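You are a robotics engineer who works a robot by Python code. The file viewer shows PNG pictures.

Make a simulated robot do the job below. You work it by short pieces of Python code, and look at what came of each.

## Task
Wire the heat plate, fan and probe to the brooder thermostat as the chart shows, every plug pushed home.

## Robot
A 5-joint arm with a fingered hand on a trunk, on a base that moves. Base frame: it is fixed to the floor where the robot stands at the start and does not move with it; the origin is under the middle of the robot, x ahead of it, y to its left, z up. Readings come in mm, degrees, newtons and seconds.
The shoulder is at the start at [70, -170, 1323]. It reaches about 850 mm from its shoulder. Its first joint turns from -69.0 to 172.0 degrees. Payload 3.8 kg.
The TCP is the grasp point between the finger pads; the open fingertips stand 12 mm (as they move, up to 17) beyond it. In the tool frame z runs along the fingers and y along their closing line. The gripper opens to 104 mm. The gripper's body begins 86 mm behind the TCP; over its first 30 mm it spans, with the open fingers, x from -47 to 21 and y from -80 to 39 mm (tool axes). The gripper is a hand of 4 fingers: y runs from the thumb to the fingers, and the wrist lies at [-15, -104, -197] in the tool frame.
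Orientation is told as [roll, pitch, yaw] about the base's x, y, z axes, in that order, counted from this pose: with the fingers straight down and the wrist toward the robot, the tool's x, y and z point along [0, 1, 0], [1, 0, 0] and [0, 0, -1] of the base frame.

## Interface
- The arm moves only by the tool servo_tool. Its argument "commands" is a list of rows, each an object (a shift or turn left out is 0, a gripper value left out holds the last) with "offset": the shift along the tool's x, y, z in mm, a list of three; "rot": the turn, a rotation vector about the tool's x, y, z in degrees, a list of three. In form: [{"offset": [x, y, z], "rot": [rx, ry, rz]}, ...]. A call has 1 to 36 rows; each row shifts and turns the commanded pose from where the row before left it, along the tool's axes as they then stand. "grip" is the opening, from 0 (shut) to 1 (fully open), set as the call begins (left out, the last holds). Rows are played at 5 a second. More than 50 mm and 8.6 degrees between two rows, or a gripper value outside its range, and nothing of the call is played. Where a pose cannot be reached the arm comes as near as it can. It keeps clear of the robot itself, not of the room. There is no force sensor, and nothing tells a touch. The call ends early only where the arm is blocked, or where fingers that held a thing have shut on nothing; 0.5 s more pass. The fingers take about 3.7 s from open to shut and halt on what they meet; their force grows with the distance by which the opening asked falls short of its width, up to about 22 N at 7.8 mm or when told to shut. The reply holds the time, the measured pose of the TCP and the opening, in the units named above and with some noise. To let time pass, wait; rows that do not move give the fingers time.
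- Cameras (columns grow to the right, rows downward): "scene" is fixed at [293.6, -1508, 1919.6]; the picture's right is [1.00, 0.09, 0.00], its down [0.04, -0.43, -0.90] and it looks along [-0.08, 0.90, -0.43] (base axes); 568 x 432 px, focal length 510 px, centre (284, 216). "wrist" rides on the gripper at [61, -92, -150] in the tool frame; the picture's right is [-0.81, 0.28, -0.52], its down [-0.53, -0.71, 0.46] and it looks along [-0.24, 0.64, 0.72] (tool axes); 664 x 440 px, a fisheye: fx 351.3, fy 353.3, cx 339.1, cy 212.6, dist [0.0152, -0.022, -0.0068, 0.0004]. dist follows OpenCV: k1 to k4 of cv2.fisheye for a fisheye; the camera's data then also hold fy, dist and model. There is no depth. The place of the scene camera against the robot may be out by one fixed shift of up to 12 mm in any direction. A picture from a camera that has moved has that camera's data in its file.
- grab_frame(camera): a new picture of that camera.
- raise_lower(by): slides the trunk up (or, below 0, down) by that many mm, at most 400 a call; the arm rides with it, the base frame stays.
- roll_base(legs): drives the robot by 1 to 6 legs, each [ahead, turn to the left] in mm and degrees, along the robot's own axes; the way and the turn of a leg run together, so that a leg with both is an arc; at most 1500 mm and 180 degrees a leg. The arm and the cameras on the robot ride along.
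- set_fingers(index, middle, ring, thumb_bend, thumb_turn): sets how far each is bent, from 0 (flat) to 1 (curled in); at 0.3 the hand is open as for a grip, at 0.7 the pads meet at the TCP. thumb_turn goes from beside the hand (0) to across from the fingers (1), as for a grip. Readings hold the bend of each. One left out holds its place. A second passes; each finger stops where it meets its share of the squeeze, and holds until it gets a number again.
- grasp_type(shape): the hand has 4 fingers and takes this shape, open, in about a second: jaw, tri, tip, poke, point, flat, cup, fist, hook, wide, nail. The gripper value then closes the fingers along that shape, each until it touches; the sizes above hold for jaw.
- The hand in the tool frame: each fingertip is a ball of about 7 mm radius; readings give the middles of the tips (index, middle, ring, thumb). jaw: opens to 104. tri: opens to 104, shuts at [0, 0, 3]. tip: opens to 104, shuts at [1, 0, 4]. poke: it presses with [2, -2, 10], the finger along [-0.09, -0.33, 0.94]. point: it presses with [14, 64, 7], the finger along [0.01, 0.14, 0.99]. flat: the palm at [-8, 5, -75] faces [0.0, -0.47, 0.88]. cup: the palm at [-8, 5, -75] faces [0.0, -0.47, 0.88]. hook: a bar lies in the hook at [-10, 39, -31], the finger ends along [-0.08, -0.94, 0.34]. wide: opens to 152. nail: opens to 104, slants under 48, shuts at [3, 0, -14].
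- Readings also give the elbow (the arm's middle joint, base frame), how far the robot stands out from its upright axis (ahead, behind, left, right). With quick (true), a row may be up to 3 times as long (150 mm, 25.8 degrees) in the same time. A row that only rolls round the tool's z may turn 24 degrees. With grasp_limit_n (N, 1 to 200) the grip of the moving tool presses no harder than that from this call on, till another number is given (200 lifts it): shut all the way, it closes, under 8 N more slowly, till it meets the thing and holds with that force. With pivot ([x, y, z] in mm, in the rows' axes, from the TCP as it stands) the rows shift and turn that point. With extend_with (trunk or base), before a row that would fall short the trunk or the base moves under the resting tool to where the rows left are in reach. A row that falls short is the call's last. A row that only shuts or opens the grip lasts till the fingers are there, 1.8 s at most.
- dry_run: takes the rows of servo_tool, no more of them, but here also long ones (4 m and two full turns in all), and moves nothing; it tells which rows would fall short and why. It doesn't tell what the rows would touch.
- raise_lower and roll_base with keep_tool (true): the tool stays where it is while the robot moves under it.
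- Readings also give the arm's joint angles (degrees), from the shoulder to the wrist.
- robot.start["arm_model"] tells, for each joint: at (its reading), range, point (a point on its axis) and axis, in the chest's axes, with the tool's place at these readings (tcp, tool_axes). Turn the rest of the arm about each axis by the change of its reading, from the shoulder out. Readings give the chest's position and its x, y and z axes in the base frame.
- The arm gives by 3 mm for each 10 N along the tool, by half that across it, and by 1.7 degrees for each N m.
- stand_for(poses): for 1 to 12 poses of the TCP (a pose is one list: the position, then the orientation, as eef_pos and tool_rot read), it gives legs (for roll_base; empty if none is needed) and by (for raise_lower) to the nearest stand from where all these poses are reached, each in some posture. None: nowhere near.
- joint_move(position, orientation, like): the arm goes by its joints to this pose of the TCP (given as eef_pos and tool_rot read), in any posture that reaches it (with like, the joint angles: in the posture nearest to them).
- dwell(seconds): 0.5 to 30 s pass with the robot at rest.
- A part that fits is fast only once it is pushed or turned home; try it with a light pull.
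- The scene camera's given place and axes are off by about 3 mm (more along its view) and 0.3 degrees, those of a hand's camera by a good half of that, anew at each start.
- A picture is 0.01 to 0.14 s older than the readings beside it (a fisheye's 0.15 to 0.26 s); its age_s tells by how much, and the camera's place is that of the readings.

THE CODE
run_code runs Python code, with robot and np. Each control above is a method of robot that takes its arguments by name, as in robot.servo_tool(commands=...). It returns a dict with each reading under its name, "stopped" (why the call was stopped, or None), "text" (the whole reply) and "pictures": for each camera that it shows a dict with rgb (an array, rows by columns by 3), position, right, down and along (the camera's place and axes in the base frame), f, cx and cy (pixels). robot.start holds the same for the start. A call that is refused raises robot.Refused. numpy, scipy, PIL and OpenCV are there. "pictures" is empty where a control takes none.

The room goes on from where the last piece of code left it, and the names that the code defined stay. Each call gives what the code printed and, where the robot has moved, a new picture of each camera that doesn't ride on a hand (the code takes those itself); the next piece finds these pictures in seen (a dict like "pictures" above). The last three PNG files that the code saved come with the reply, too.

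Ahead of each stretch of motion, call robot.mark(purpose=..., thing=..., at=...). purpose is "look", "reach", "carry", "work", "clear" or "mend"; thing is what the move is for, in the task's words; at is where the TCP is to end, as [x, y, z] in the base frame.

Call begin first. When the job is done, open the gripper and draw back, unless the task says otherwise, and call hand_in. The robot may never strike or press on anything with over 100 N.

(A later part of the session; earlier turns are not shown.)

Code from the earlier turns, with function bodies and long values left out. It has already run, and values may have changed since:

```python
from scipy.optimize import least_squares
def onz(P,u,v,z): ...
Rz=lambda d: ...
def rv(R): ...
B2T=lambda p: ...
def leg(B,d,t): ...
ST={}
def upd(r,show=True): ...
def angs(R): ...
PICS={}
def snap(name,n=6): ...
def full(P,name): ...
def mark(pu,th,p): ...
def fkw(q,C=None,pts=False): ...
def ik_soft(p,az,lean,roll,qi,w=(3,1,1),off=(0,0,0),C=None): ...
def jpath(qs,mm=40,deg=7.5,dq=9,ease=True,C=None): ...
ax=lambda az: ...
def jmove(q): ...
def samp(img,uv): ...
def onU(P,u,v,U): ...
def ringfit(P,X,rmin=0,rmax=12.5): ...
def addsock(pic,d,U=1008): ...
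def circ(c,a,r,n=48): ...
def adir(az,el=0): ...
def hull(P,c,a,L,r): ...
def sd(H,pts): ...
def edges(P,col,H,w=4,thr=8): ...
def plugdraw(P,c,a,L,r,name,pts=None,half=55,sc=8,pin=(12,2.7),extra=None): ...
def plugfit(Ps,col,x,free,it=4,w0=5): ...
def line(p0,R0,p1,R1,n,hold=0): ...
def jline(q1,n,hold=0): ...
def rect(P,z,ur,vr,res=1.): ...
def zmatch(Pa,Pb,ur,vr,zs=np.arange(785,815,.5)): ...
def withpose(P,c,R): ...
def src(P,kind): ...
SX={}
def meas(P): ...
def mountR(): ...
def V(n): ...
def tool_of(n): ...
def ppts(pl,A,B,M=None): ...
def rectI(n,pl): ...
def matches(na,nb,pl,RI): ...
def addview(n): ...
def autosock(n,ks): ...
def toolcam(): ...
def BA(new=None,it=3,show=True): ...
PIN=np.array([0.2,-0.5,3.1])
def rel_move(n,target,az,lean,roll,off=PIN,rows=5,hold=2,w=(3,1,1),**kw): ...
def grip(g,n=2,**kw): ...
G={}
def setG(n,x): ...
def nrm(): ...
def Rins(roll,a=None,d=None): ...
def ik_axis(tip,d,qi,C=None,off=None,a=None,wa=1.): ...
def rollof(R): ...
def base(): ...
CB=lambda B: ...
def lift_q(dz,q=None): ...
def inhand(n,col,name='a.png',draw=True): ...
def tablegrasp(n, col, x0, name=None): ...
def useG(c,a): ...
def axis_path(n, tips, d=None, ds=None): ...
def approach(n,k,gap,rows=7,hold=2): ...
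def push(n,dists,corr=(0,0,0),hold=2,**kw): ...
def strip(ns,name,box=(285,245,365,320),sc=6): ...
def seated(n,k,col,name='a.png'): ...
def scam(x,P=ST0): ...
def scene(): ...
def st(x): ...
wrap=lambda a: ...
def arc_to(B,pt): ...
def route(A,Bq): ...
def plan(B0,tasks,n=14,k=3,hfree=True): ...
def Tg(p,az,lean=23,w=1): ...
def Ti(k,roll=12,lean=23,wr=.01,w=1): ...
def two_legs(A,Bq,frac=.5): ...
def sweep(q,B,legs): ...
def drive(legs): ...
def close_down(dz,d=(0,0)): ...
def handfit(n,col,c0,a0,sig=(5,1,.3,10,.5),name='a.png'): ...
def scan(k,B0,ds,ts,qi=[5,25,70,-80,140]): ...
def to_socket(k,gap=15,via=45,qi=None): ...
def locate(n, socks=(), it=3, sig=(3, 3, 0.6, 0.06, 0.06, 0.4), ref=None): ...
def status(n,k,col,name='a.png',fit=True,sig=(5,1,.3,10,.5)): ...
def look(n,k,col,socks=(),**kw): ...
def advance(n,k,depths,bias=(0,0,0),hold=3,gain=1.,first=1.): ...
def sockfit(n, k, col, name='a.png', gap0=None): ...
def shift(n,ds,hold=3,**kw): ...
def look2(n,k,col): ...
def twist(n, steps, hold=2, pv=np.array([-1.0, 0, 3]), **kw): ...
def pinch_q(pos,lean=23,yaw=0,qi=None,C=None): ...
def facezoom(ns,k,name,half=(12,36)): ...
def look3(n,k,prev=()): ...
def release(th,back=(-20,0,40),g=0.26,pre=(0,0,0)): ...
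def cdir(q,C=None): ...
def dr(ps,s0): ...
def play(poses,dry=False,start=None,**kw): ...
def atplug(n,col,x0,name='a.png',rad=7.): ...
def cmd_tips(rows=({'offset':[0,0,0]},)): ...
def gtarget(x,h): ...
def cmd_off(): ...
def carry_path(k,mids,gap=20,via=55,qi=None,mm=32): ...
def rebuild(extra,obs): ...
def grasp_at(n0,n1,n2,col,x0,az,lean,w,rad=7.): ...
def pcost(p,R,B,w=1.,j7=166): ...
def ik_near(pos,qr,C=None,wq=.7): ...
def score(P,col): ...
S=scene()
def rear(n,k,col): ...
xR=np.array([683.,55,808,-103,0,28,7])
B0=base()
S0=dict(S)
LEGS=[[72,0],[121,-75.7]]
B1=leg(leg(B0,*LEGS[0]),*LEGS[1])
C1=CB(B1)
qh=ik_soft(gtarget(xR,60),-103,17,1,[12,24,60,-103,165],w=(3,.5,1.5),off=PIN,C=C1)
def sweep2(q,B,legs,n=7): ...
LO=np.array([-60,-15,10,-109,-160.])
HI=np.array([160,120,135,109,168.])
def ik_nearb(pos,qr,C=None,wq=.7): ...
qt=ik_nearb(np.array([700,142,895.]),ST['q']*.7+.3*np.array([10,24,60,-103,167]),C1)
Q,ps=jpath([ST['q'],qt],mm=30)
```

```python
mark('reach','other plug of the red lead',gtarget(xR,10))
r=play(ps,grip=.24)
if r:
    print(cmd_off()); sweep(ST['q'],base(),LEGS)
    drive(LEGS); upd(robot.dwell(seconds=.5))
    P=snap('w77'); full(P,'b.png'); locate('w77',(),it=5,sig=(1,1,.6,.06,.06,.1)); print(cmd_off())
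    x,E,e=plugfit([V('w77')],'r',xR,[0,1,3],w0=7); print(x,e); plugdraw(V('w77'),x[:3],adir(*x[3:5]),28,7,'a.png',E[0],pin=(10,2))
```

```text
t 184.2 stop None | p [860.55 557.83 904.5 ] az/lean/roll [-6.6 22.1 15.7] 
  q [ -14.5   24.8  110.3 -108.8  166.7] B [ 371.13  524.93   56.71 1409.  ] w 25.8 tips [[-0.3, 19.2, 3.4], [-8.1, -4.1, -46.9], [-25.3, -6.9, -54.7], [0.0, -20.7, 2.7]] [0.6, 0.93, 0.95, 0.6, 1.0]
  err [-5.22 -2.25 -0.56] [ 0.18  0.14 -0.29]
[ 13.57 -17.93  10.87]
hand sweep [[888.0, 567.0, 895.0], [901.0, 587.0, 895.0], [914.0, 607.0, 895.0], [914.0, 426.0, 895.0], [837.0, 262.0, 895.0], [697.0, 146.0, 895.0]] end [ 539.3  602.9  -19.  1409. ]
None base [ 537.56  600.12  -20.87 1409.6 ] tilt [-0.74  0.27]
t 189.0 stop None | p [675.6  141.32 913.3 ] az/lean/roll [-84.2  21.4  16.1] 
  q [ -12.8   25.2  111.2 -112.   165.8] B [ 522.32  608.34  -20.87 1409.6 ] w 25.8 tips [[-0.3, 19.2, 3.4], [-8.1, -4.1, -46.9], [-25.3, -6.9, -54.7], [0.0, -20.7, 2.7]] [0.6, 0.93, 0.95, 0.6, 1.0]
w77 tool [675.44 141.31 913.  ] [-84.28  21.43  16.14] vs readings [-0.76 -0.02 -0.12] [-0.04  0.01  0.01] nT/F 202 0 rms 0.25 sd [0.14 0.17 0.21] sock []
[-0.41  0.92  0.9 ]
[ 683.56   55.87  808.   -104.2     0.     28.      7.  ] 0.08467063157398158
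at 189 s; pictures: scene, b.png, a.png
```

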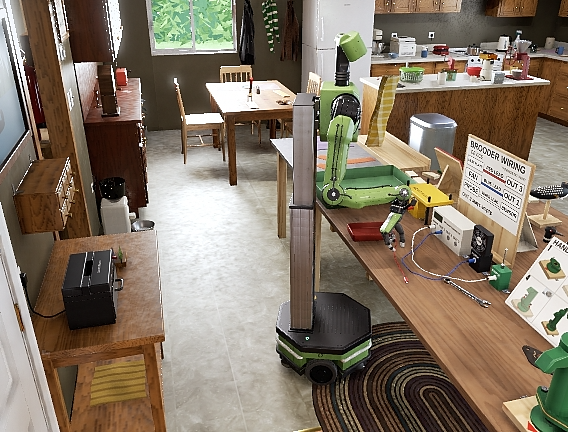

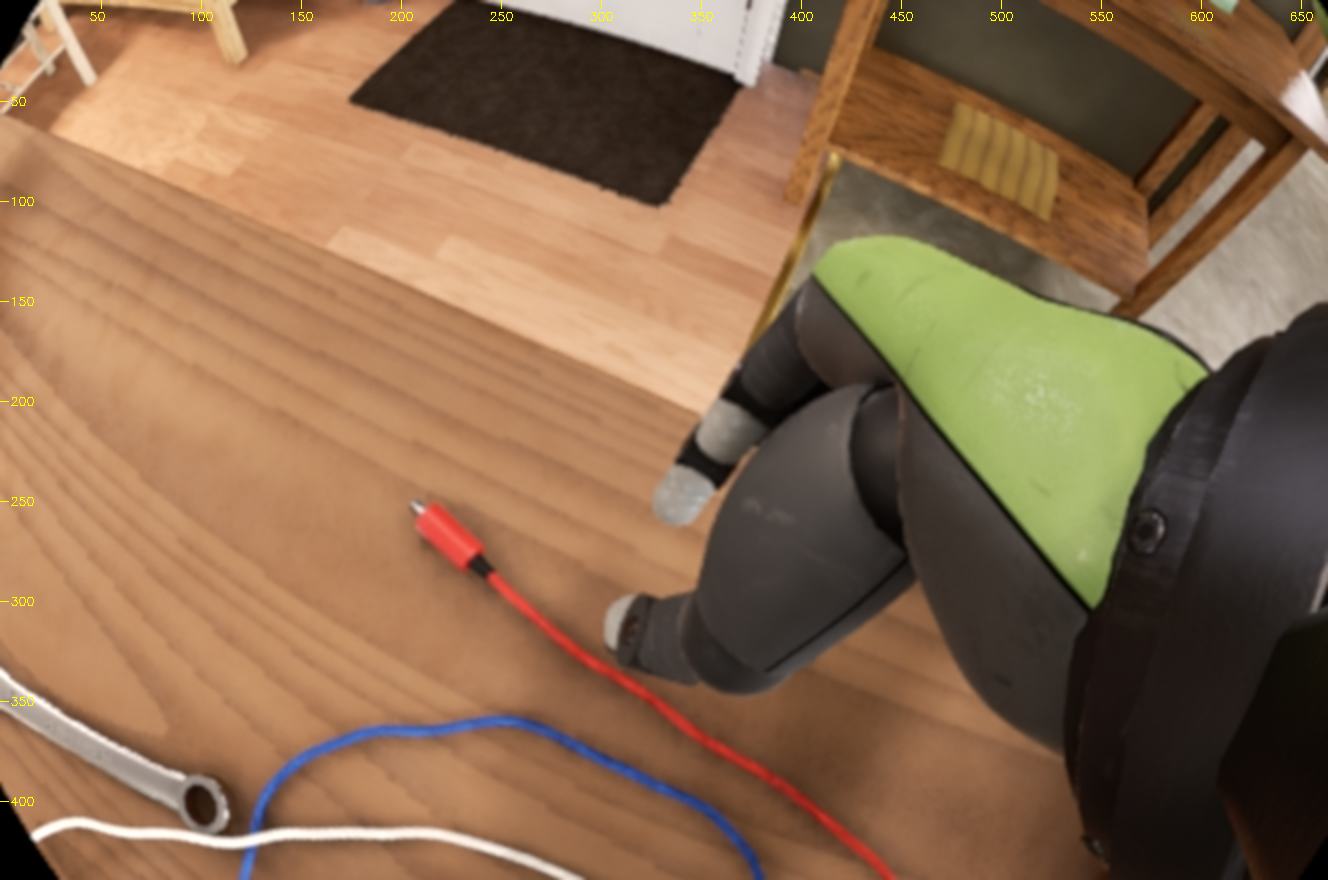

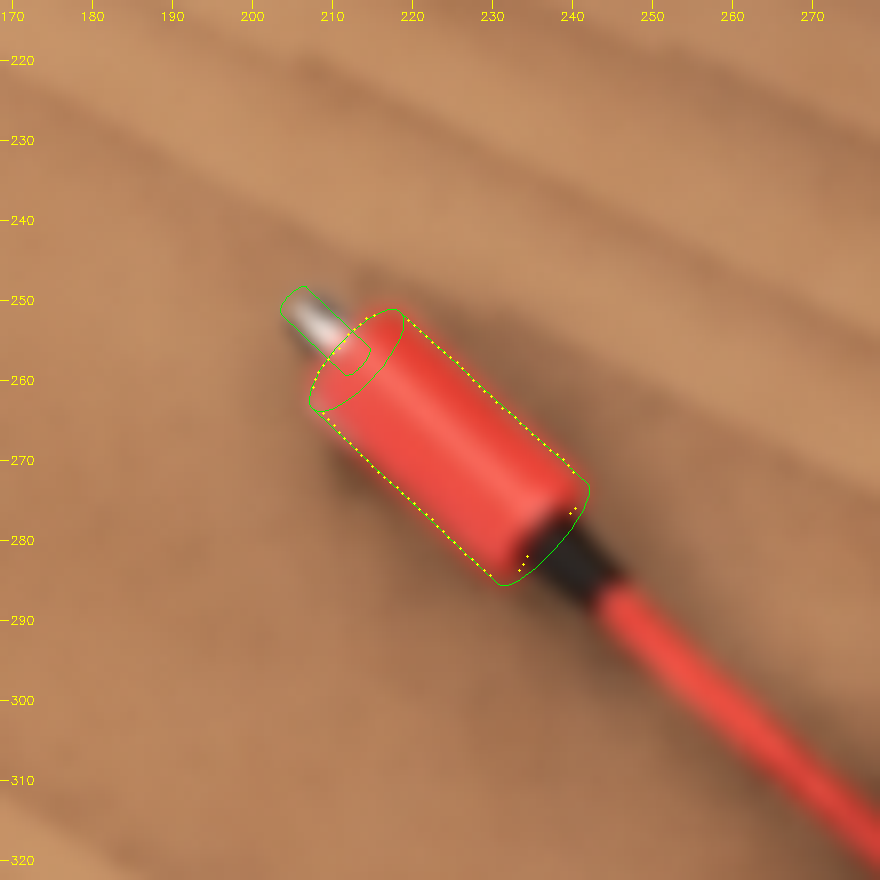

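```python
xR=x.copy()
for w in ((3,.5,1.5),(1.5,.7,1.5),(1,1,1)):
    qg=ik_soft(gtarget(xR,7),xR[3],19,1,[12,24,60,-103,165],w=w,off=PIN); print(w,qg,angs(fkw(qg)[1]))
qg=ik_soft(gtarget(xR,7),xR[3],19,1,[12,24,60,-103,165],w=(1.5,.7,1.5),off=PIN)
for h in (18,30,45):
    q=ik_nearb(gtarget(xR,h)+[0,(h-18)*.5,0],qg); print(h,q,angs(fkw(q)[1]))
p,R=fkw(qg); a=R.T@adir(xR[3]); c=R.T@(xR[:3]-p); print(c,a)
for d in (-50,0,16):
    qi,e=ik_axis(SX['o3']+d*nrm(),nrm(),[17,11,69,-65,80],off=c+24*a,a=a); print(qi,e,angs(fkw(qi)[1]))
```

```text
(3, 0.5, 1.5) [  16.45   22.97   50.66 -100.56  164.73] [-104.27   13.47    1.6 ]
(1.5, 0.7, 1.5) [  16.08   22.94   51.29 -100.49  165.58] [-104.66   14.05    2.02]
(1, 1, 1) [  14.47   22.89   53.95 -100.13  168.08] [-105.43   15.85    3.68]
18 [  16.22   23.27   52.95 -103.5   165.44] [-105.16   14.01    0.88]
30 [  16.07   23.25   55.4  -107.62  165.54] [-105.86   13.7    -0.75]
45 [   7.97   23.76   71.15 -109.    167.68] [-101.95   17.3     4.54]
[ 5.52 -0.55  4.5 ] [ 0.97 -0.01  0.24]
[  9.97   8.31  80.38 -76.    75.86] 1.1368683772161603e-13 [-0.06 13.85 24.44]
[ 19.31   6.12  67.57 -73.42  75.18] 3.410605131648481e-13 [-0.07 13.83 26.89]
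[ 22.55   5.49  62.68 -72.04  75.08] 1.8189894035458565e-12 [-0.08 13.82 27.63]
at 189 s; pictures: none, as the robot has not moved
```

```python
W=(1.2,.75,1.4)
qg=ik_soft(gtarget(xR,7),xR[3],19,1,[12,24,60,-103,165],w=W,off=PIN); print(qg,angs(fkw(qg)[1]))
dcorr=fkw(ST['q'])[0]-tool_of('w77')[0]; print(dcorr)
qe=ik_nearb(gtarget(xR,17)+dcorr,qg); qv=ik_nearb(gtarget(xR,45)+[3,14,0]+dcorr,qg*.75+.25*ST['q']); print(qe,qv)
Q,ps=jpath([ST['q'],qv,qe],mm=22,dq=9); print([(p+R@PIN).round().tolist() for p,R in ps])
r=play(ps+[ps[-1]]*3)
if r: x=atplug('w78','r',xR); print(cmd_off(), B2T(ST['r']['chest axes'][2])[:2]*57.3)
```

```text
[  15.93   22.92   51.54 -100.46  166.11] [-104.96   14.37    2.24]
[ 1.7  -0.19 -0.17]
[  16.21   23.16   52.92 -103.    165.98] [   8.18   23.64   71.42 -109.    166.2 ]
[[680.0, 132.0, 903.0], [684.0, 116.0, 889.0], [687.0, 101.0, 875.0], [690.0, 88.0, 862.0], [690.0, 78.0, 850.0], [689.0, 70.0, 838.0], [688.0, 64.0, 825.0], [687.0, 61.0, 818.0]]
t 191.2 stop None | p [680.33  63.84 823.8 ] az/lean/roll [-105.2   14.8    1.1] 
  q [  14.8   23.3   55.4 -104.3  166.2] B [ 522.14  608.41  -20.87 1409.6 ] w 25.8 tips [[-0.3, 19.2, 3.4], [-8.1, -4.1, -46.9], [-25.3, -6.9, -54.7], [0.0, -20.7, 2.7]] [0.6, 0.93, 0.95, 0.6, 1.0]
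  err [-6.    1.79  3.03] [-0.38  0.44  0.15]
w78 tool [680.15  64.58 823.87] [-105.18   14.72    1.09] vs readings [-0.7  -0.02  0.13] [-0.01  0.02 -0.  ] nT/F 41 0 rms 0.24 sd [0.17 0.26 0.28] sock []
plug [ 683.57   55.76  808.06 -104.38    0.     28.      6.95] tips rel [[ -7.4  -24.64  12.08]
 [ -6.73  15.23  13.59]]
[ 3.76 -2.35 -2.1 ] [-0.75  0.28]
at 191 s; pictures: scene, a.png
```

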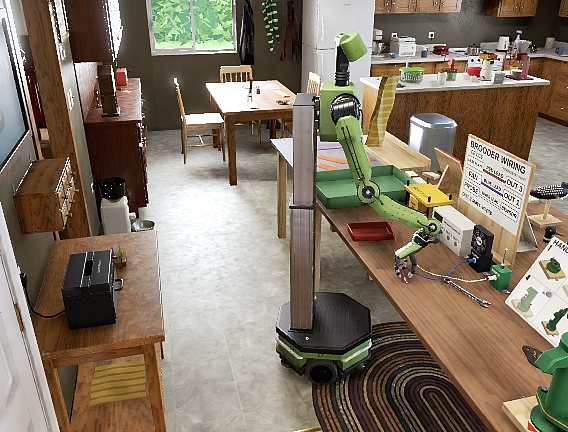

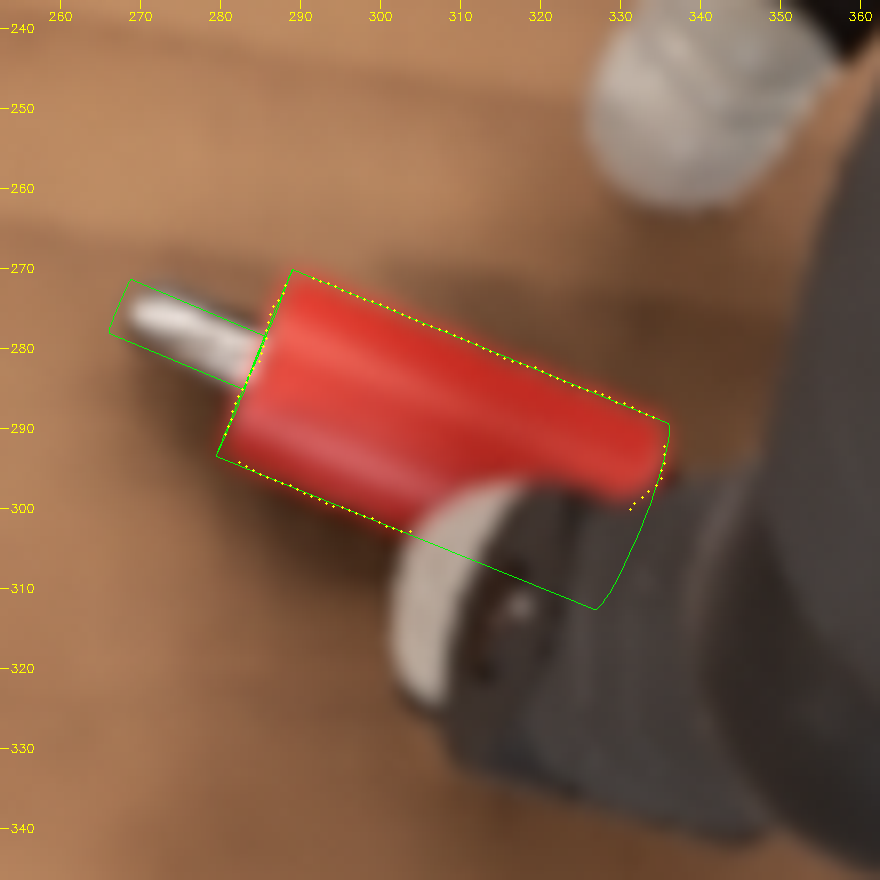

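```python
xg=grasp_at('w78','w79','w80','r',x,x[3],18,(1.5,.7,1.6)); print(cmd_off())
```

```text
delta [  4.51  -2.41 -12.87] q [  16.81   22.86   50.16 -100.32  165.22] [-104.73   13.64    1.83]
t 193.0 stop None | p [684.39  64.54 812.3 ] az/lean/roll [-104.8   13.8    1.8] 
  q [  16.3   22.9   51.3 -101.   165.5] B [ 520.09  609.24  -20.87 1410.9 ] w 24.2 tips [[-0.3, 19.2, 3.4], [-8.1, -4.1, -46.9], [-25.3, -6.9, -54.7], [0.0, -20.7, 2.7]] [0.6, 0.93, 0.95, 0.6, 1.0]
  err [-1.73  2.4   1.58] [-0.15  0.07 -0.08]
w79 tool [684.    63.82 812.73] [-104.78   13.85    1.82] vs readings [ 0.08 -0.35 -0.4 ] [-0.01 -0.   -0.02] nT/F 41 0 rms 0.29 sd [0.15 0.25 0.25] sock []
plug [ 683.45   56.09  808.06 -103.92    0.     28.      7.01] tips rel [[ -7.39 -20.41   0.69]
 [ -6.67  19.43   2.71]]
mid [-7.03 -0.49  1.7 ]
[ 6.63 -3.55 -5.26]
at 193 s; pictures: scene, b.png
```

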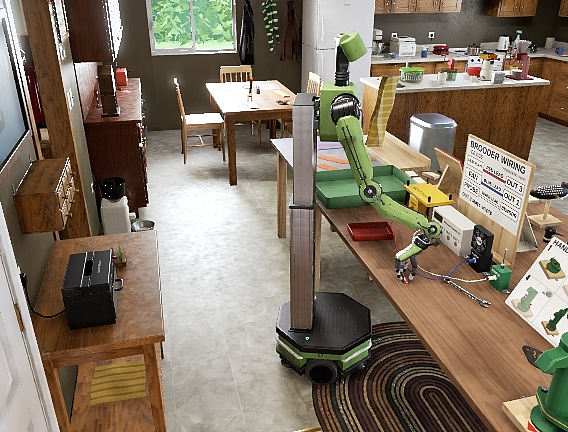

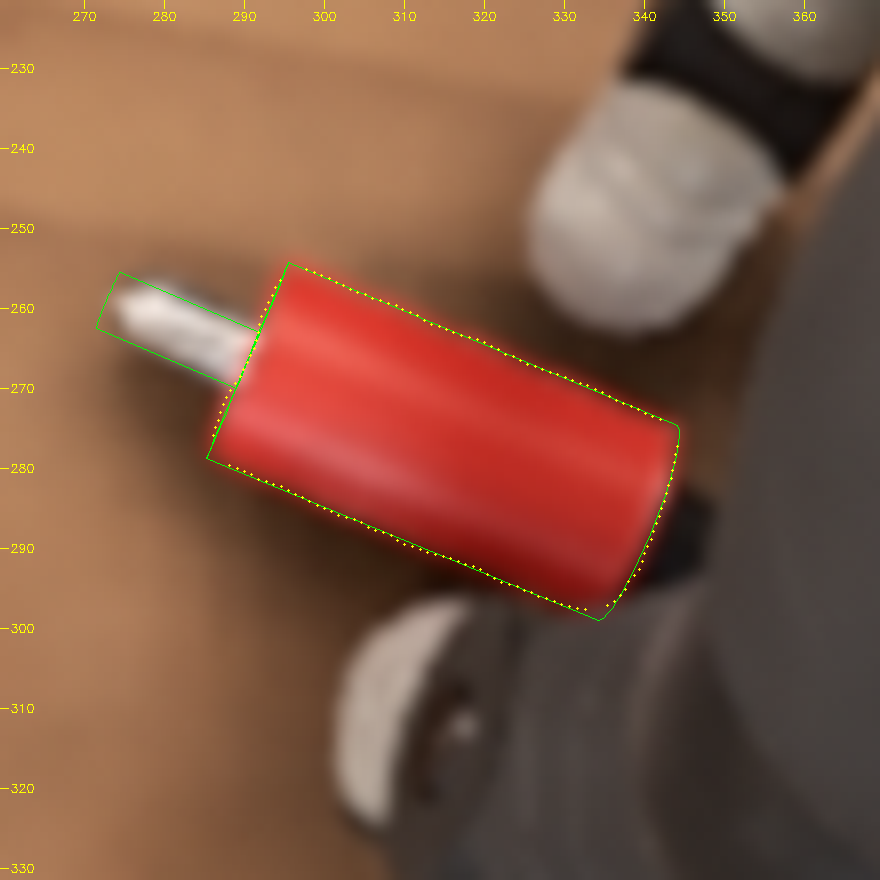

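```python
close_down(2.2); P=snap('w80'); locate('w80',(),it=4,sig=(.8,.8,.6,.06,.06,.1)); tablegrasp('w80','r',xg,name='a.png'); useG(G['c0'],G['a0']); print(G, cmd_off())
p,R=tool_of('w80'); print((p+ST['tips']@R.T-(p+R@G['c']))[[0,3]]@Rz(xg[3]))
```

```text
t 194.4 stop None | p [683.66  64.26 812.1 ] az/lean/roll [-104.8   13.9    1.6] 
  q [  16.4   22.8   50.8 -100.8  165.5] B [ 519.99  608.64  -20.87 1409.5 ] w 7.6 tips [[0.5, 10.6, 4.3], [-8.9, -3.3, -51.5], [-24.7, -6.7, -60.6], [-0.7, -12.1, 3.0]] [0.67, 0.96, 0.98, 0.66, 1.0]
  err [0.31 0.83 0.03] [0.01 0.29 0.01]
w80 tool [682.59  64.93 812.24] [-104.91   13.83    1.63] vs readings [-0.42  0.71  0.34] [ 0.    0.02 -0.04] nT/F 41 0 rms 0.27 sd [0.15 0.25 0.26] sock []
w80 shift/yaw/pitch [ 0.06  0.07 -0.   -0.28  0.    0.08] res 0.10 tip [30.5  -1.97 11.87] yaw -1.5 lean 13.9
{'c': array([ 7.21, -1.36,  6.12]), 'a': array([ 0.97, -0.03,  0.24]), 'tip': array([30.5 , -1.97, 11.87]), 'c0': array([ 7.21, -1.36,  6.12]), 'a0': array([ 0.97, -0.03,  0.24]), 'pin': 10} [ 6.81 -3.87 -4.63]
[[ -7.15 -11.84  -0.18]
 [ -8.24  10.85   1.45]]
at 194 s; pictures: scene, a.png
```

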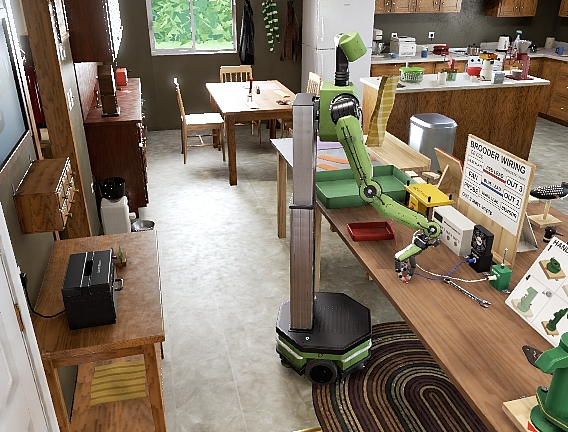

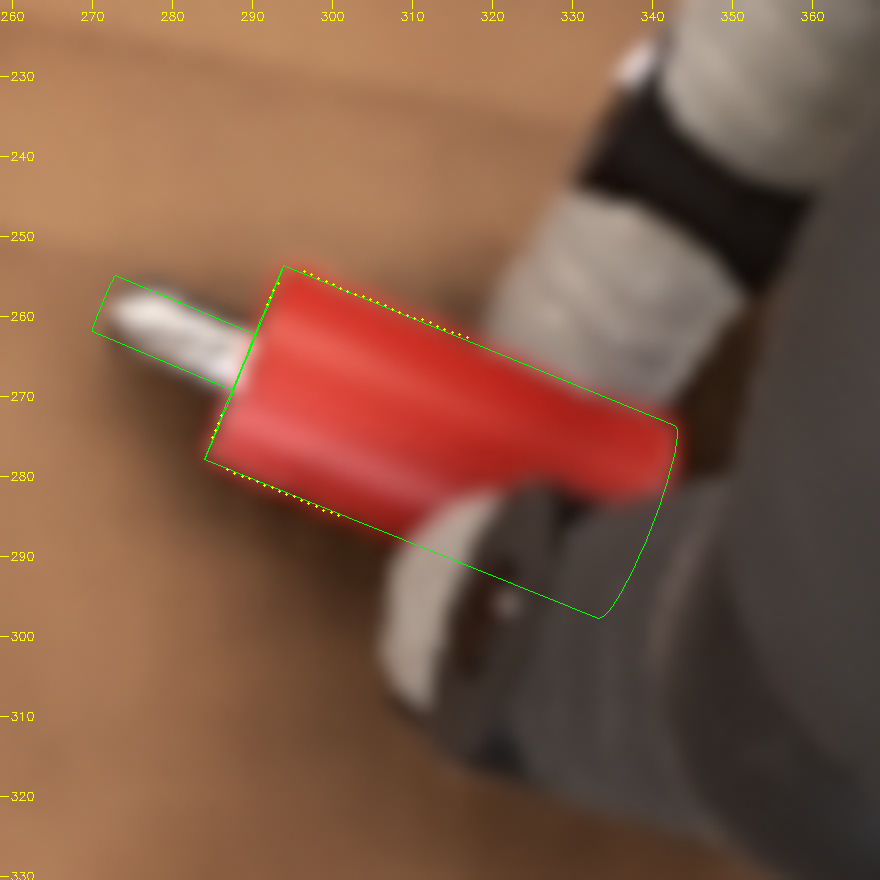

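```python
k='o3'; qe,e=ik_axis(SX[k]-24*nrm(),nrm(),[15,7,72,-75,75]); qv,e2=ik_axis(SX[k]-58*nrm()+[0,-7,10],adir(-6),qe); print(qe,e,qv,e2)
p0=fkw(ST['q'])[0]+fkw(ST['q'])[1]@PIN
q1=ik_nearb(p0+[0,0,9],ST['q']); q2=ik_nearb(p0+[4,2,24],q1*.97+qv*.03); qs=[q2]
for f,pos in ((.2,(722,66,860)),(.48,(792,100,868)),(.76,(862,163,866))): qs.append(ik_nearb(np.array(pos,float),q2+(qv-q2)*f))
Q,ps=jpath(qs+[qv,qe],deg=8,dq=9,mm=30); ps=[fkw(q1),fkw(q2)]+ps
for q,(p,R) in zip([q1,q2]+list(Q),ps): print(q.round(),(p+R@G['tip']).round(),angs(R).round())
play(ps,dry=True)
```

```text
[ 15.26   7.15  73.5  -75.76  76.09] 9.208633855450898e-12 [  9.36   9.03  83.29 -80.46  83.05] 1.1368683772161603e-13
[  17.   23.   52. -103.  165.] [676.  32. 816.] [-105.   14.    1.]
[  16.   23.   56. -107.  163.] [681.  34. 830.] [-103.   12.   -0.]
[  15.   24.   59. -108.  159.] [689.  31. 837.] [-100.   11.    0.]
[  14.   24.   64. -109.  152.] [707.  32. 847.] [-93.   8.   2.]
[  13.   24.   68. -109.  145.] [727.  35. 854.] [-85.   6.   4.]
[  13.   24.   71. -108.  138.] [749.  42. 858.] [-78.   4.   6.]
[  13.   23.   73. -107.  132.] [774.  54. 859.] [-71.   2.   9.]
[  13.   21.   75. -105.  126.] [798.  67. 859.] [-64.   1.  12.]
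[  13.   20.   77. -102.  120.] [821.  83. 861.] [-57.   1.  15.]
[  12.   19.   79. -100.  114.] [845. 102. 862.] [-50.   2.  18.]
[ 12.  17.  81. -97. 109.] [867. 123. 863.] [-42.   3.  21.]
[ 11.  15.  83. -94. 103.] [887. 146. 861.] [-34.   5.  23.]
[ 10.  13.  83. -90.  96.] [905. 168. 858.] [-26.   7.  25.]
[ 10.  11.  83. -85.  90.] [922. 190. 856.] [-17.   9.  26.]
[  9.   9.  83. -81.  84.] [939. 211. 856.] [-9. 13. 26.]
[ 13.   8.  78. -77.  78.] [964. 221. 851.] [-2. 14. 26.]
[ 15.   7.  74. -76.  76.] [975. 220. 846.] [-1. 13. 26.]
17 every row is in reach
fingertips at the last pose, as now bent (base frame): [[829.0, 510.0, 840.0], [811.0, 491.0, 893.0], [794.0, 488.0, 898.0], [822.0, 528.0, 851.0]]
at 194 s; pictures: scene
```

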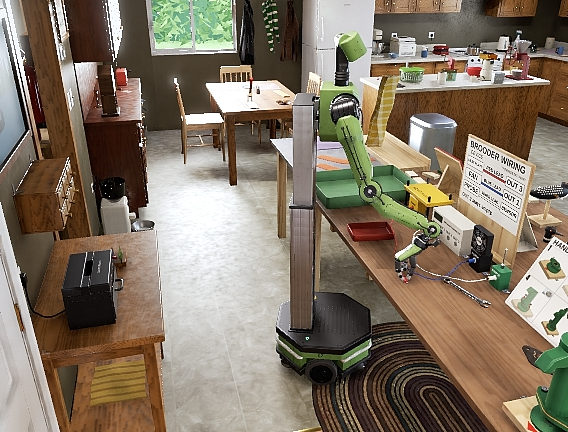

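```python
mark('carry','red lead plug to OUT 3 of the thermostat',SX['o3']-30*nrm())
r=play(ps+[ps[-1]]*3)
if r:
    P=snap('w81'); full(P,'b.png'); locate('w81',(),it=5,sig=(1,1,.6,.06,.06,.1)); status('w81','o3','r'); print(cmd_off(), B2T(ST['r']['chest axes'][2])[:2]*57.3)
```

```text
t 198.8 stop None | p [950.88 214.32 848.8 ] az/lean/roll [-1.1 13.9 26.1] 
  q [ 16.2   7.1  71.7 -74.3  76.3] B [ 522.21  607.43  -20.87 1409.4 ] w 8.5 tips [[0.5, 10.6, 4.3], [-8.0, -2.0, -58.7], [-24.4, -4.3, -66.1], [0.9, -12.9, 2.8]] [0.66, 1.0, 1.0, 0.65, 1.0]
  err [ 8.15 -2.37 -0.59] [-0.03 -0.68 -0.24]
w81 tool [951.   214.78 847.79] [-1.07 13.86 26.14] vs readings [ 0.5   1.02 -0.18] [ 0.06 -0.    0.04] nT/F 181 37 rms 0.29 sd [0.03 0.11 0.14] sock []
w81 shift/yaw/pitch [ 0.35 -0.95  0.01  2.18  0.01  0.23] res 0.17 tip [30.82 -1.75 11.95] yaw 0.7 lean 13.8
tip - socket [-15.36  -2.41  -1.34] axis az/el -1.7 -0.3
[-1.19 -0.73  1.07] [-0.75  0.28]
at 199 s; pictures: scene, b.png, a.png
```

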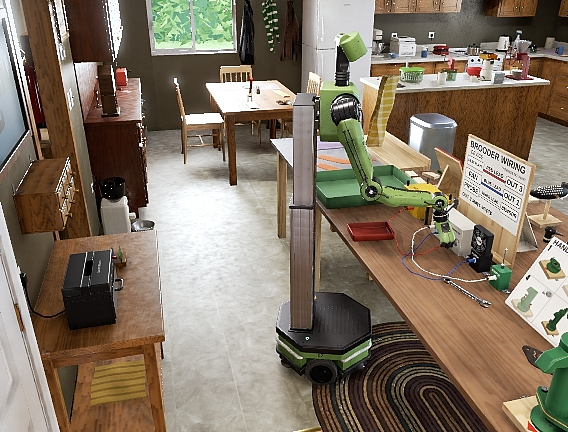

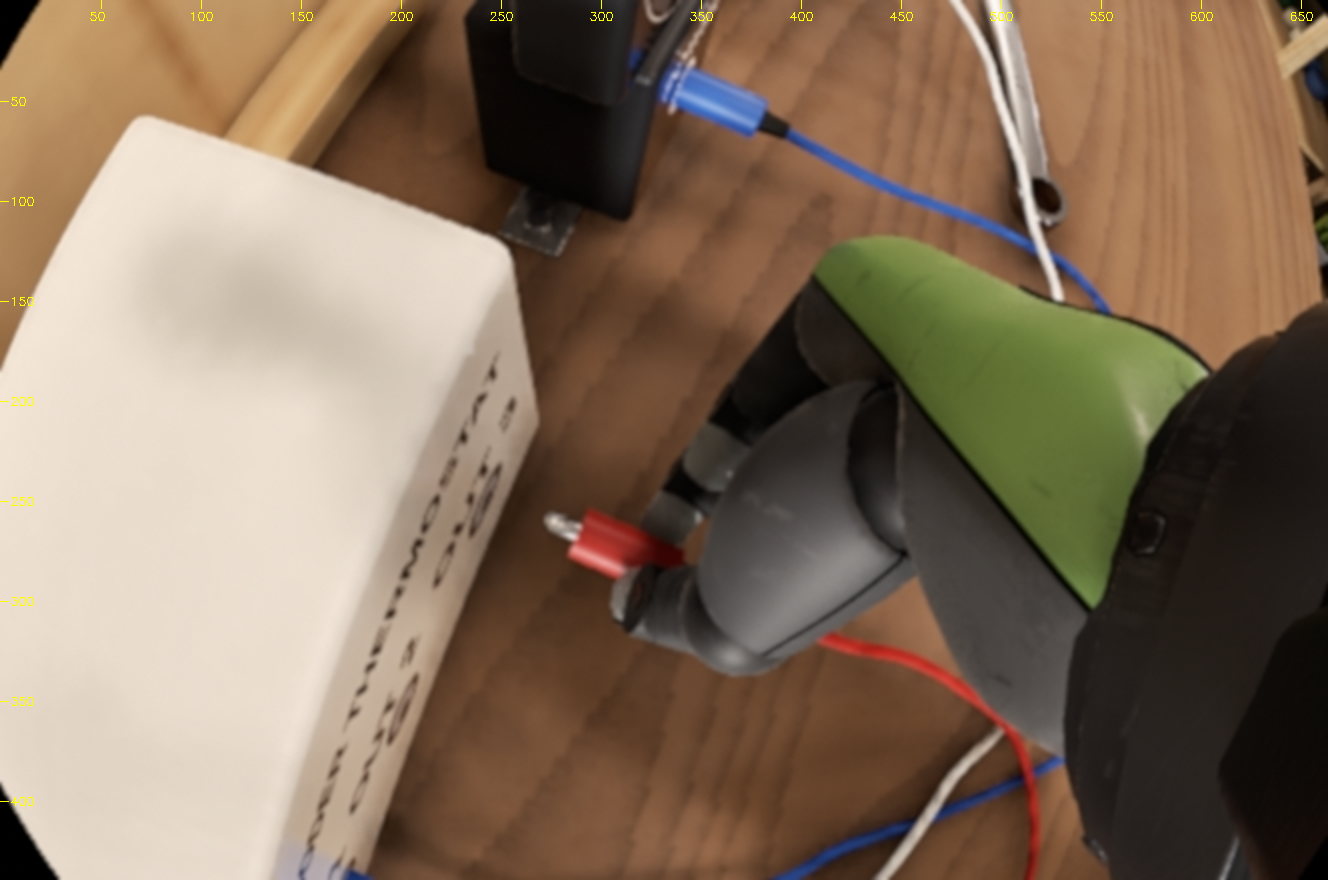

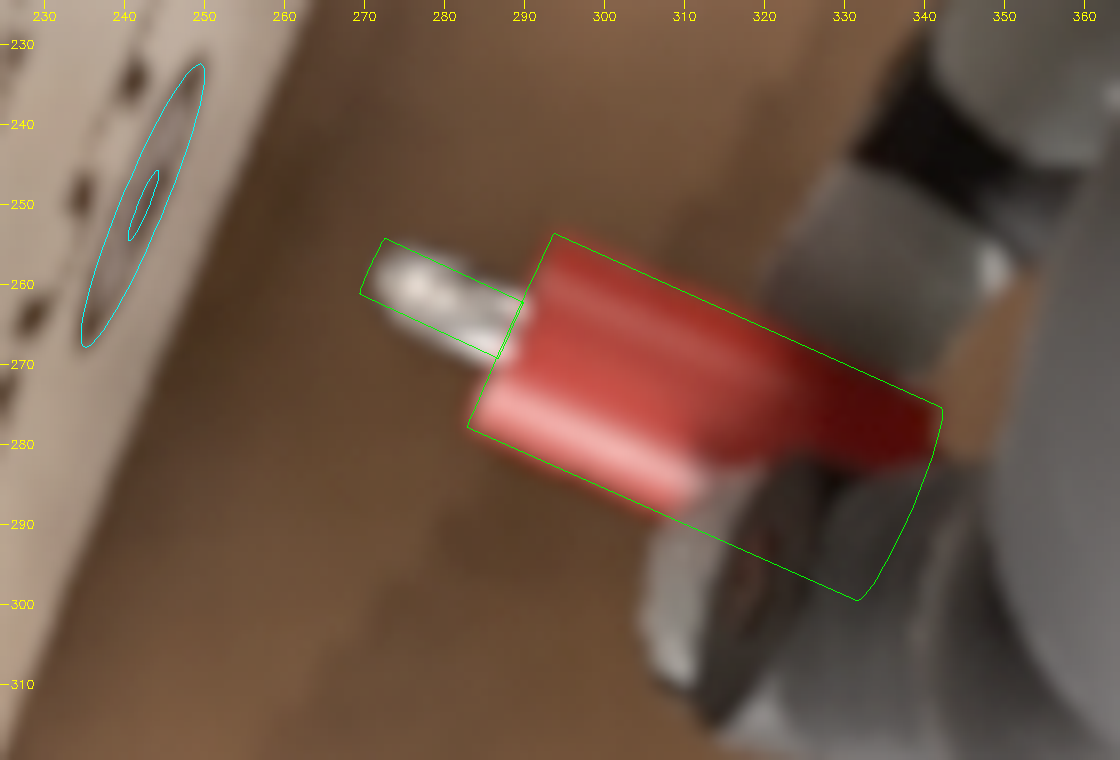

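```python
advance('w81','o3',[-12,-8,-4.8,-3],first=.5,hold=4)
P=look('w82','o3','r',[]); print(cmd_off())
```

```text
q end [ 18.39   6.43  68.87 -73.92  76.24] roll 26.8
t 201.2 stop None | p [961.65 215.41 850.2 ] az/lean/roll [-0.9 13.8 26.6] 
  q [ 18.4   6.6  69.2 -74.1  76.1] B [ 522.31  607.4   -20.87 1409.4 ] w 8.0 tips [[0.5, 10.6, 4.3], [-8.0, -2.0, -58.7], [-24.4, -4.3, -66.1], [0.0, -13.4, 2.9]] [0.66, 1.0, 1.0, 0.66, 1.0]
  err [-1.63 -0.15  1.94] [-0.23  0.    0.24]
w82 tool [962.03 216.27 849.72] [-0.96 13.81 26.74] vs readings [-0.32  1.7  -0.47] [0.11 0.01 0.02] nT/F 170 0 rms 0.27 sd [0.16 0.28 0.26] sock []
w82 shift/yaw/pitch [ 0.35 -0.93  0.01  2.33  0.    0.24] res 0.17 tip [30.82 -1.66 11.96] yaw 0.9 lean 13.9
tip - socket [-4.33 -0.9   0.55] axis az/el -1.7 -0.4
[-1.22  1.17 -0.47]
at 201 s; pictures: scene, a.png
```

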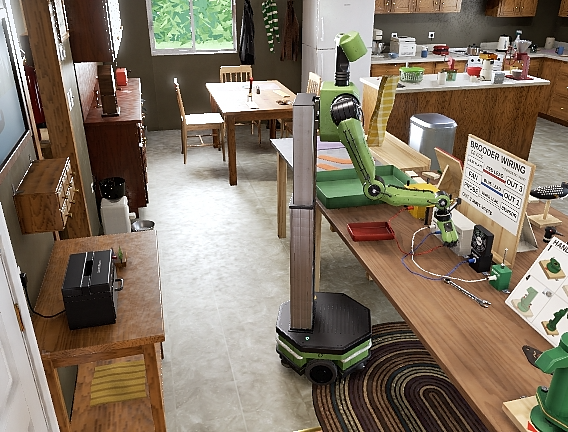

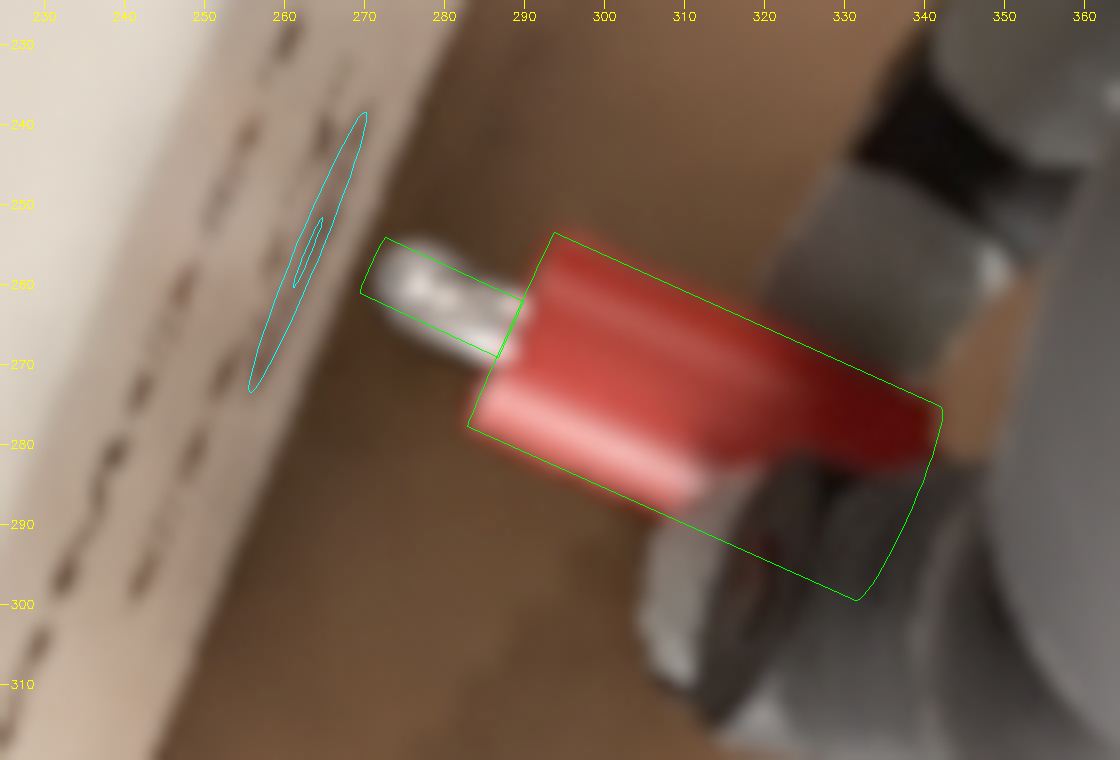

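```python
mark('work','push the red plug home in OUT 3',ST['p']+[19,1,0])
twist('w82',[(1,.65,-.3,0),(2.5,.7,-.35,0),(5,.75,-.3,0),(8.5,.9,-.2,0),(12.5,1.2,-.1,0),(16.5,1.6,0,0)],hold=4)
P=look3('w83','o3'); status('w83','o3','r',name='b.png',fit=False); print(cmd_off())
```

```text
q end [ 21.57   5.83  64.5  -72.87  76.03]
t 203.2 stop None | p [974.04 215.07 849.1 ] az/lean/roll [-1.4 13.3 27.6] 
  q [ 21.4   6.   64.4 -73.2  76. ] B [ 519.89  608.67  -20.88 1410.3 ] w 6.3 tips [[0.5, 10.6, 4.3], [-7.7, -1.8, -58.0], [-24.4, -4.3, -66.1], [-1.6, -10.6, 1.9]] [0.66, 1.0, 1.0, 0.66, 1.0]
  err [-5.77  0.02 -1.01] [ 0.13  0.51 -0.12]
w83 tool [973.96 215.32 848.39] [-1.43 13.23 27.59] vs readings [ 0.01  0.26 -0.47] [ 0.01  0.02 -0.03] nT/F 175 0 rms 0.26 sd [0.14 0.25 0.24] sock []
tips [-23.96 -12.24  -6.23] [-26.1    5.75   5.23] mid [-25.03  -3.24  -0.5 ]
tip - socket [ 7.58 -1.92 -1.01] axis az/el -1.9 -1.0
[ 3.91  0.99 -0.05]
at 203 s; pictures: scene, a.png, b.png
```

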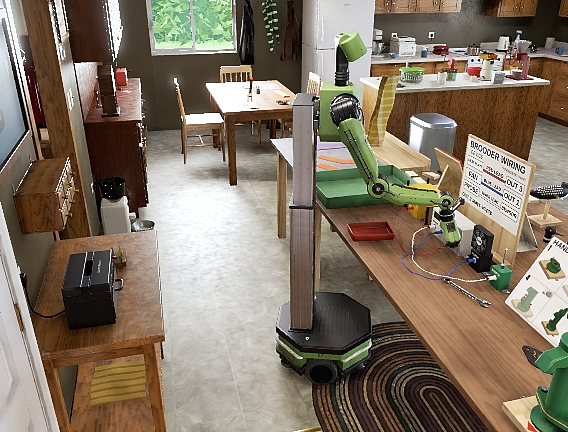

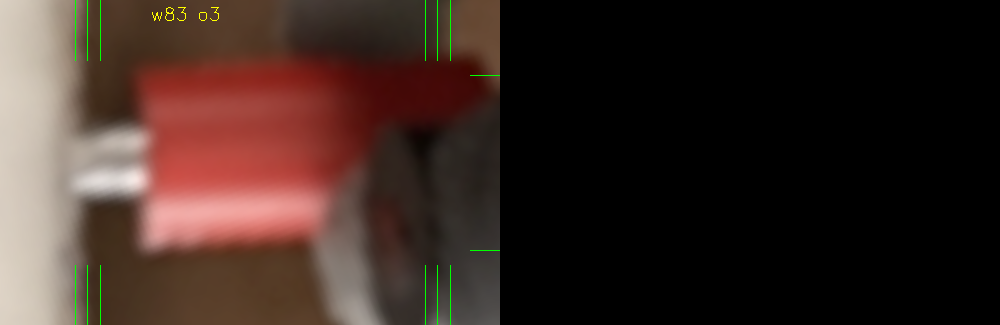

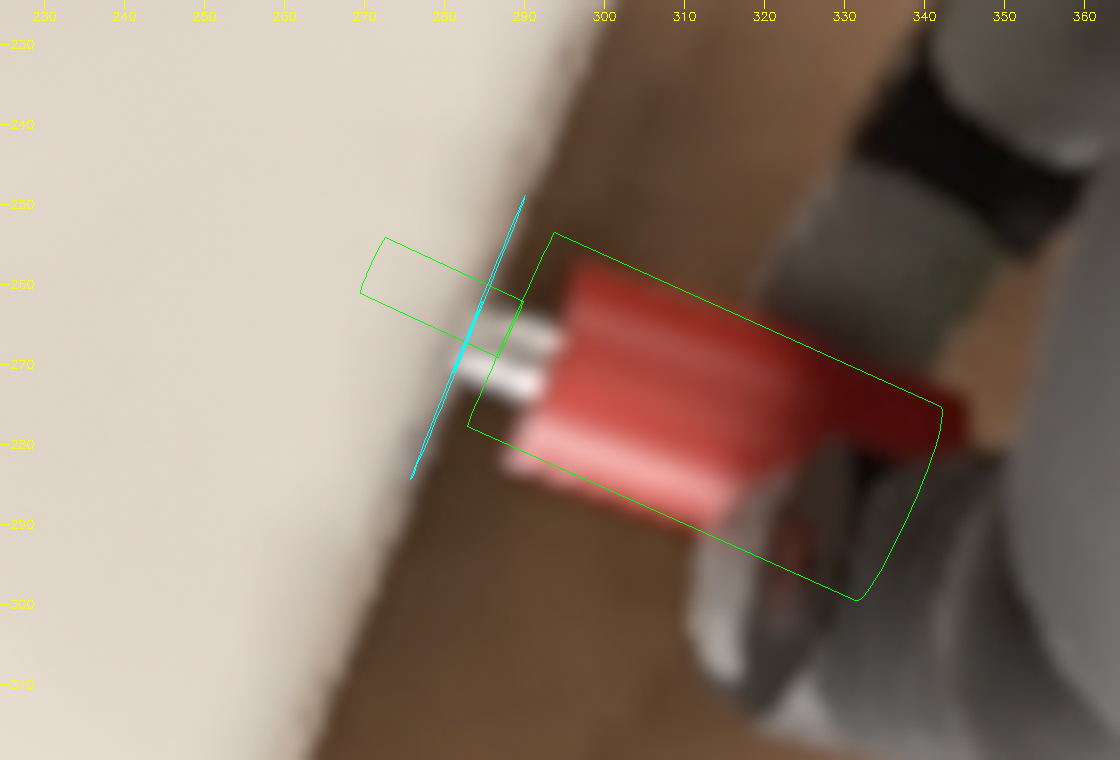

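```python
sockfit('w83','o3','r','b.png')
for n,k,col in (('w60','probe','w'),('w61','probe','w'),('w50','fan','b'),('w51','fan','b'),('w52','fan','b')):
    s=PICS[n]['st']; T=(s['p']+s['tips']@s['R'].T-SX[k])[[0,3]]; print(n,T.mean(0),angs(s['R']),s['tips'][[0,3]].tolist())
```

```text
w83 o3 gap 5.4 az 3.0 lateral -0.10
w60 [-28.88  -0.97   0.44] [-2.  17.1 17.3] [[0.7, 9.8, 3.9], [-0.1, -11.8, 3.2]]
w61 [-21.4   -1.49   2.02] [-5.8 15.  19.8] [[0.7, 9.8, 3.9], [-2.5, -10.4, 2.4]]
w50 [-23.06  -1.31   1.68] [-5.  18.2 28.7] [[0.4, 12.0, 4.3], [-0.8, -10.4, 1.5]]
w51 [-16.91  -1.9   -0.22] [-5.  17.9 29.3] [[-0.1, 12.0, 5.3], [-5.3, -9.0, 1.2]]
w52 [-15.15  -1.75   0.85] [-5.5 17.6 29.5] [[-0.1, 12.0, 5.3], [-5.7, -8.1, 1.6]]
at 203 s; pictures: b.png
```

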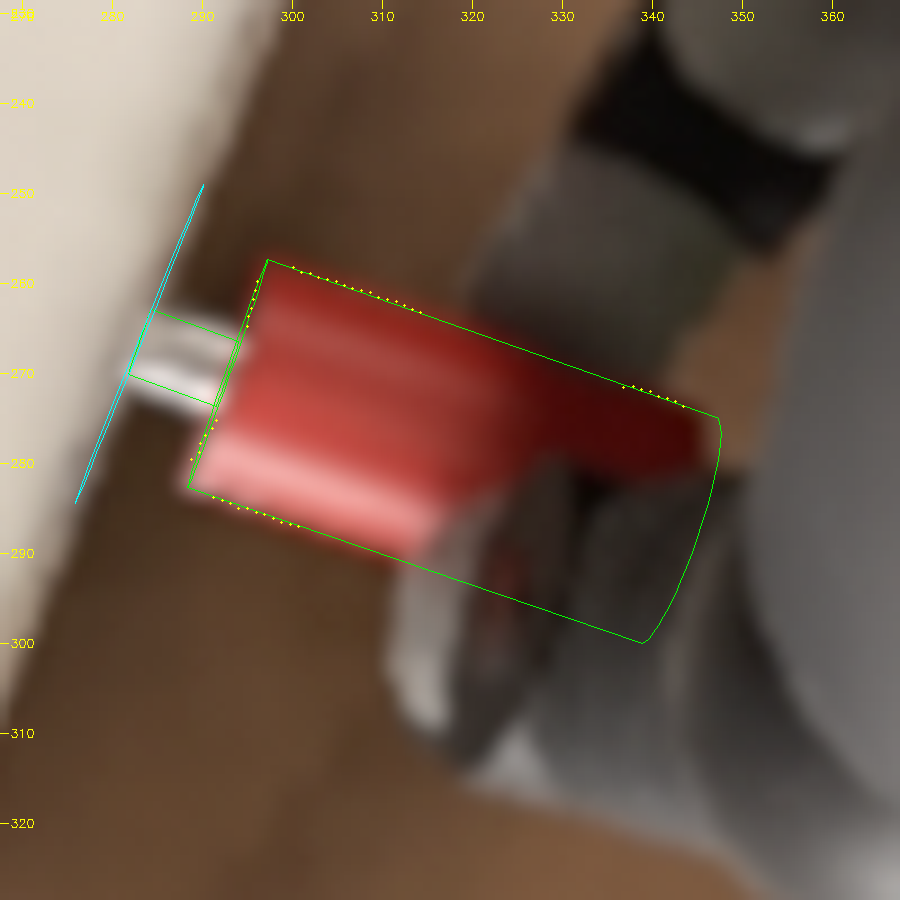

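```python
twist('w83',[(1.5,1.3,.7,-1),(4.5,2.1,1.1,-1.8),(8,2.8,1.4,-2.4),(11,3.3,1.7,-2.9),(13,3.6,1.8,-3.2)],hold=3)
P=look3('w84','o3',['w83']); status('w84','o3','r',name='b.png',fit=False); print(cmd_off())
```

```text
q end [ 25.03   5.21  59.41 -74.18  78.76]
t 205.1 stop None | p [981.48 217.22 849.5 ] az/lean/roll [-4.9 11.1 29.5] 
  q [ 24.5   5.4  60.1 -74.6  78.5] B [ 517.72  607.    -20.89 1410.7 ] w 6.0 tips [[0.8, 10.7, 3.9], [-7.7, -1.8, -58.0], [-24.4, -4.3, -66.1], [-2.8, -10.3, 2.2]] [0.65, 1.0, 1.0, 0.66, 1.0]
  err [-5.5  -1.83 -1.34] [-0.11  0.41  0.42]
w84 tool [980.57 217.96 849.53] [-5.06 11.22 29.56] vs readings [-0.81  0.67 -0.48] [ 0.06  0.01 -0.07] nT/F 141 0 rms 0.28 sd [0.16 0.27 0.28] sock []
tips [-17.75  -9.66  -5.05] [-20.03   8.4    6.15] mid [-18.89  -0.63   0.55]
tip - socket [14.19 -0.67 -0.75] axis az/el -4.5 -2.7
[9.43 3.1  0.06]
at 205 s; pictures: scene, a.png, b.png
```

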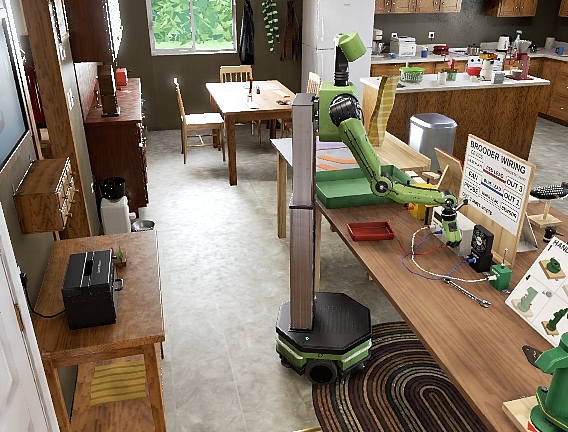

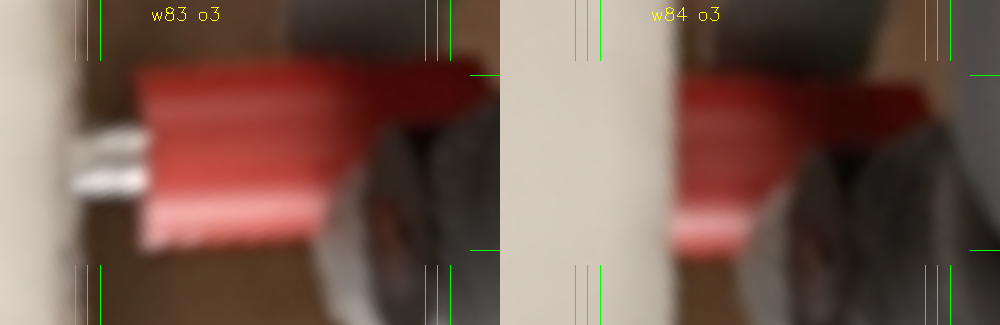

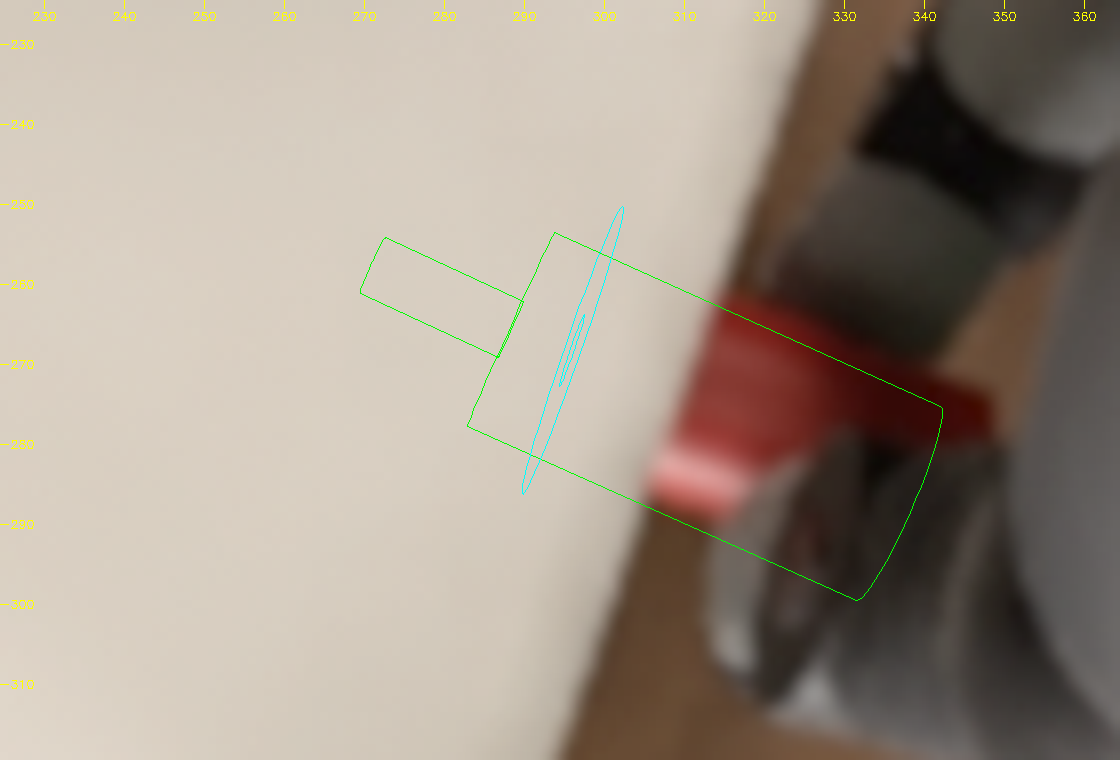

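```python
twist('w84',[(2,.1,.1,.3),(3.6,.2,.2,.5)],hold=3)
P=look3('w85','o3',['w84']); print(cmd_off()); full(P,'b.png')
```

```text
q end [ 25.04   5.26  59.23 -74.    78.09]
t 206.2 stop None | p [983.98 217.4  849.3 ] az/lean/roll [-5.2 11.  29.6] 
  q [ 25.1   5.3  59.1 -74.5  78.5] B [ 517.81  606.97  -20.89 1410.7 ] w 6.8 tips [[0.8, 10.7, 3.9], [-7.7, -1.8, -58.0], [-24.4, -4.3, -66.1], [-5.8, -10.1, 1.0]] [0.65, 1.0, 1.0, 0.66, 1.0]
  err [-1.17  0.42 -1.92] [ 0.14  0.5  -0.45]
w85 tool [983.44 217.73 849.74] [-5.24 11.03 29.73] vs readings [-0.02  0.34 -0.12] [ 0.03 -0.   -0.02] nT/F 138 0 rms 0.27 sd [0.16 0.26 0.27] sock []
tips [-14.92  -9.86  -4.87] [-20.35   7.99   6.82] mid [-17.63  -0.93   0.98]
[10.87  2.77  0.68]
at 206 s; pictures: scene, a.png, b.png
```

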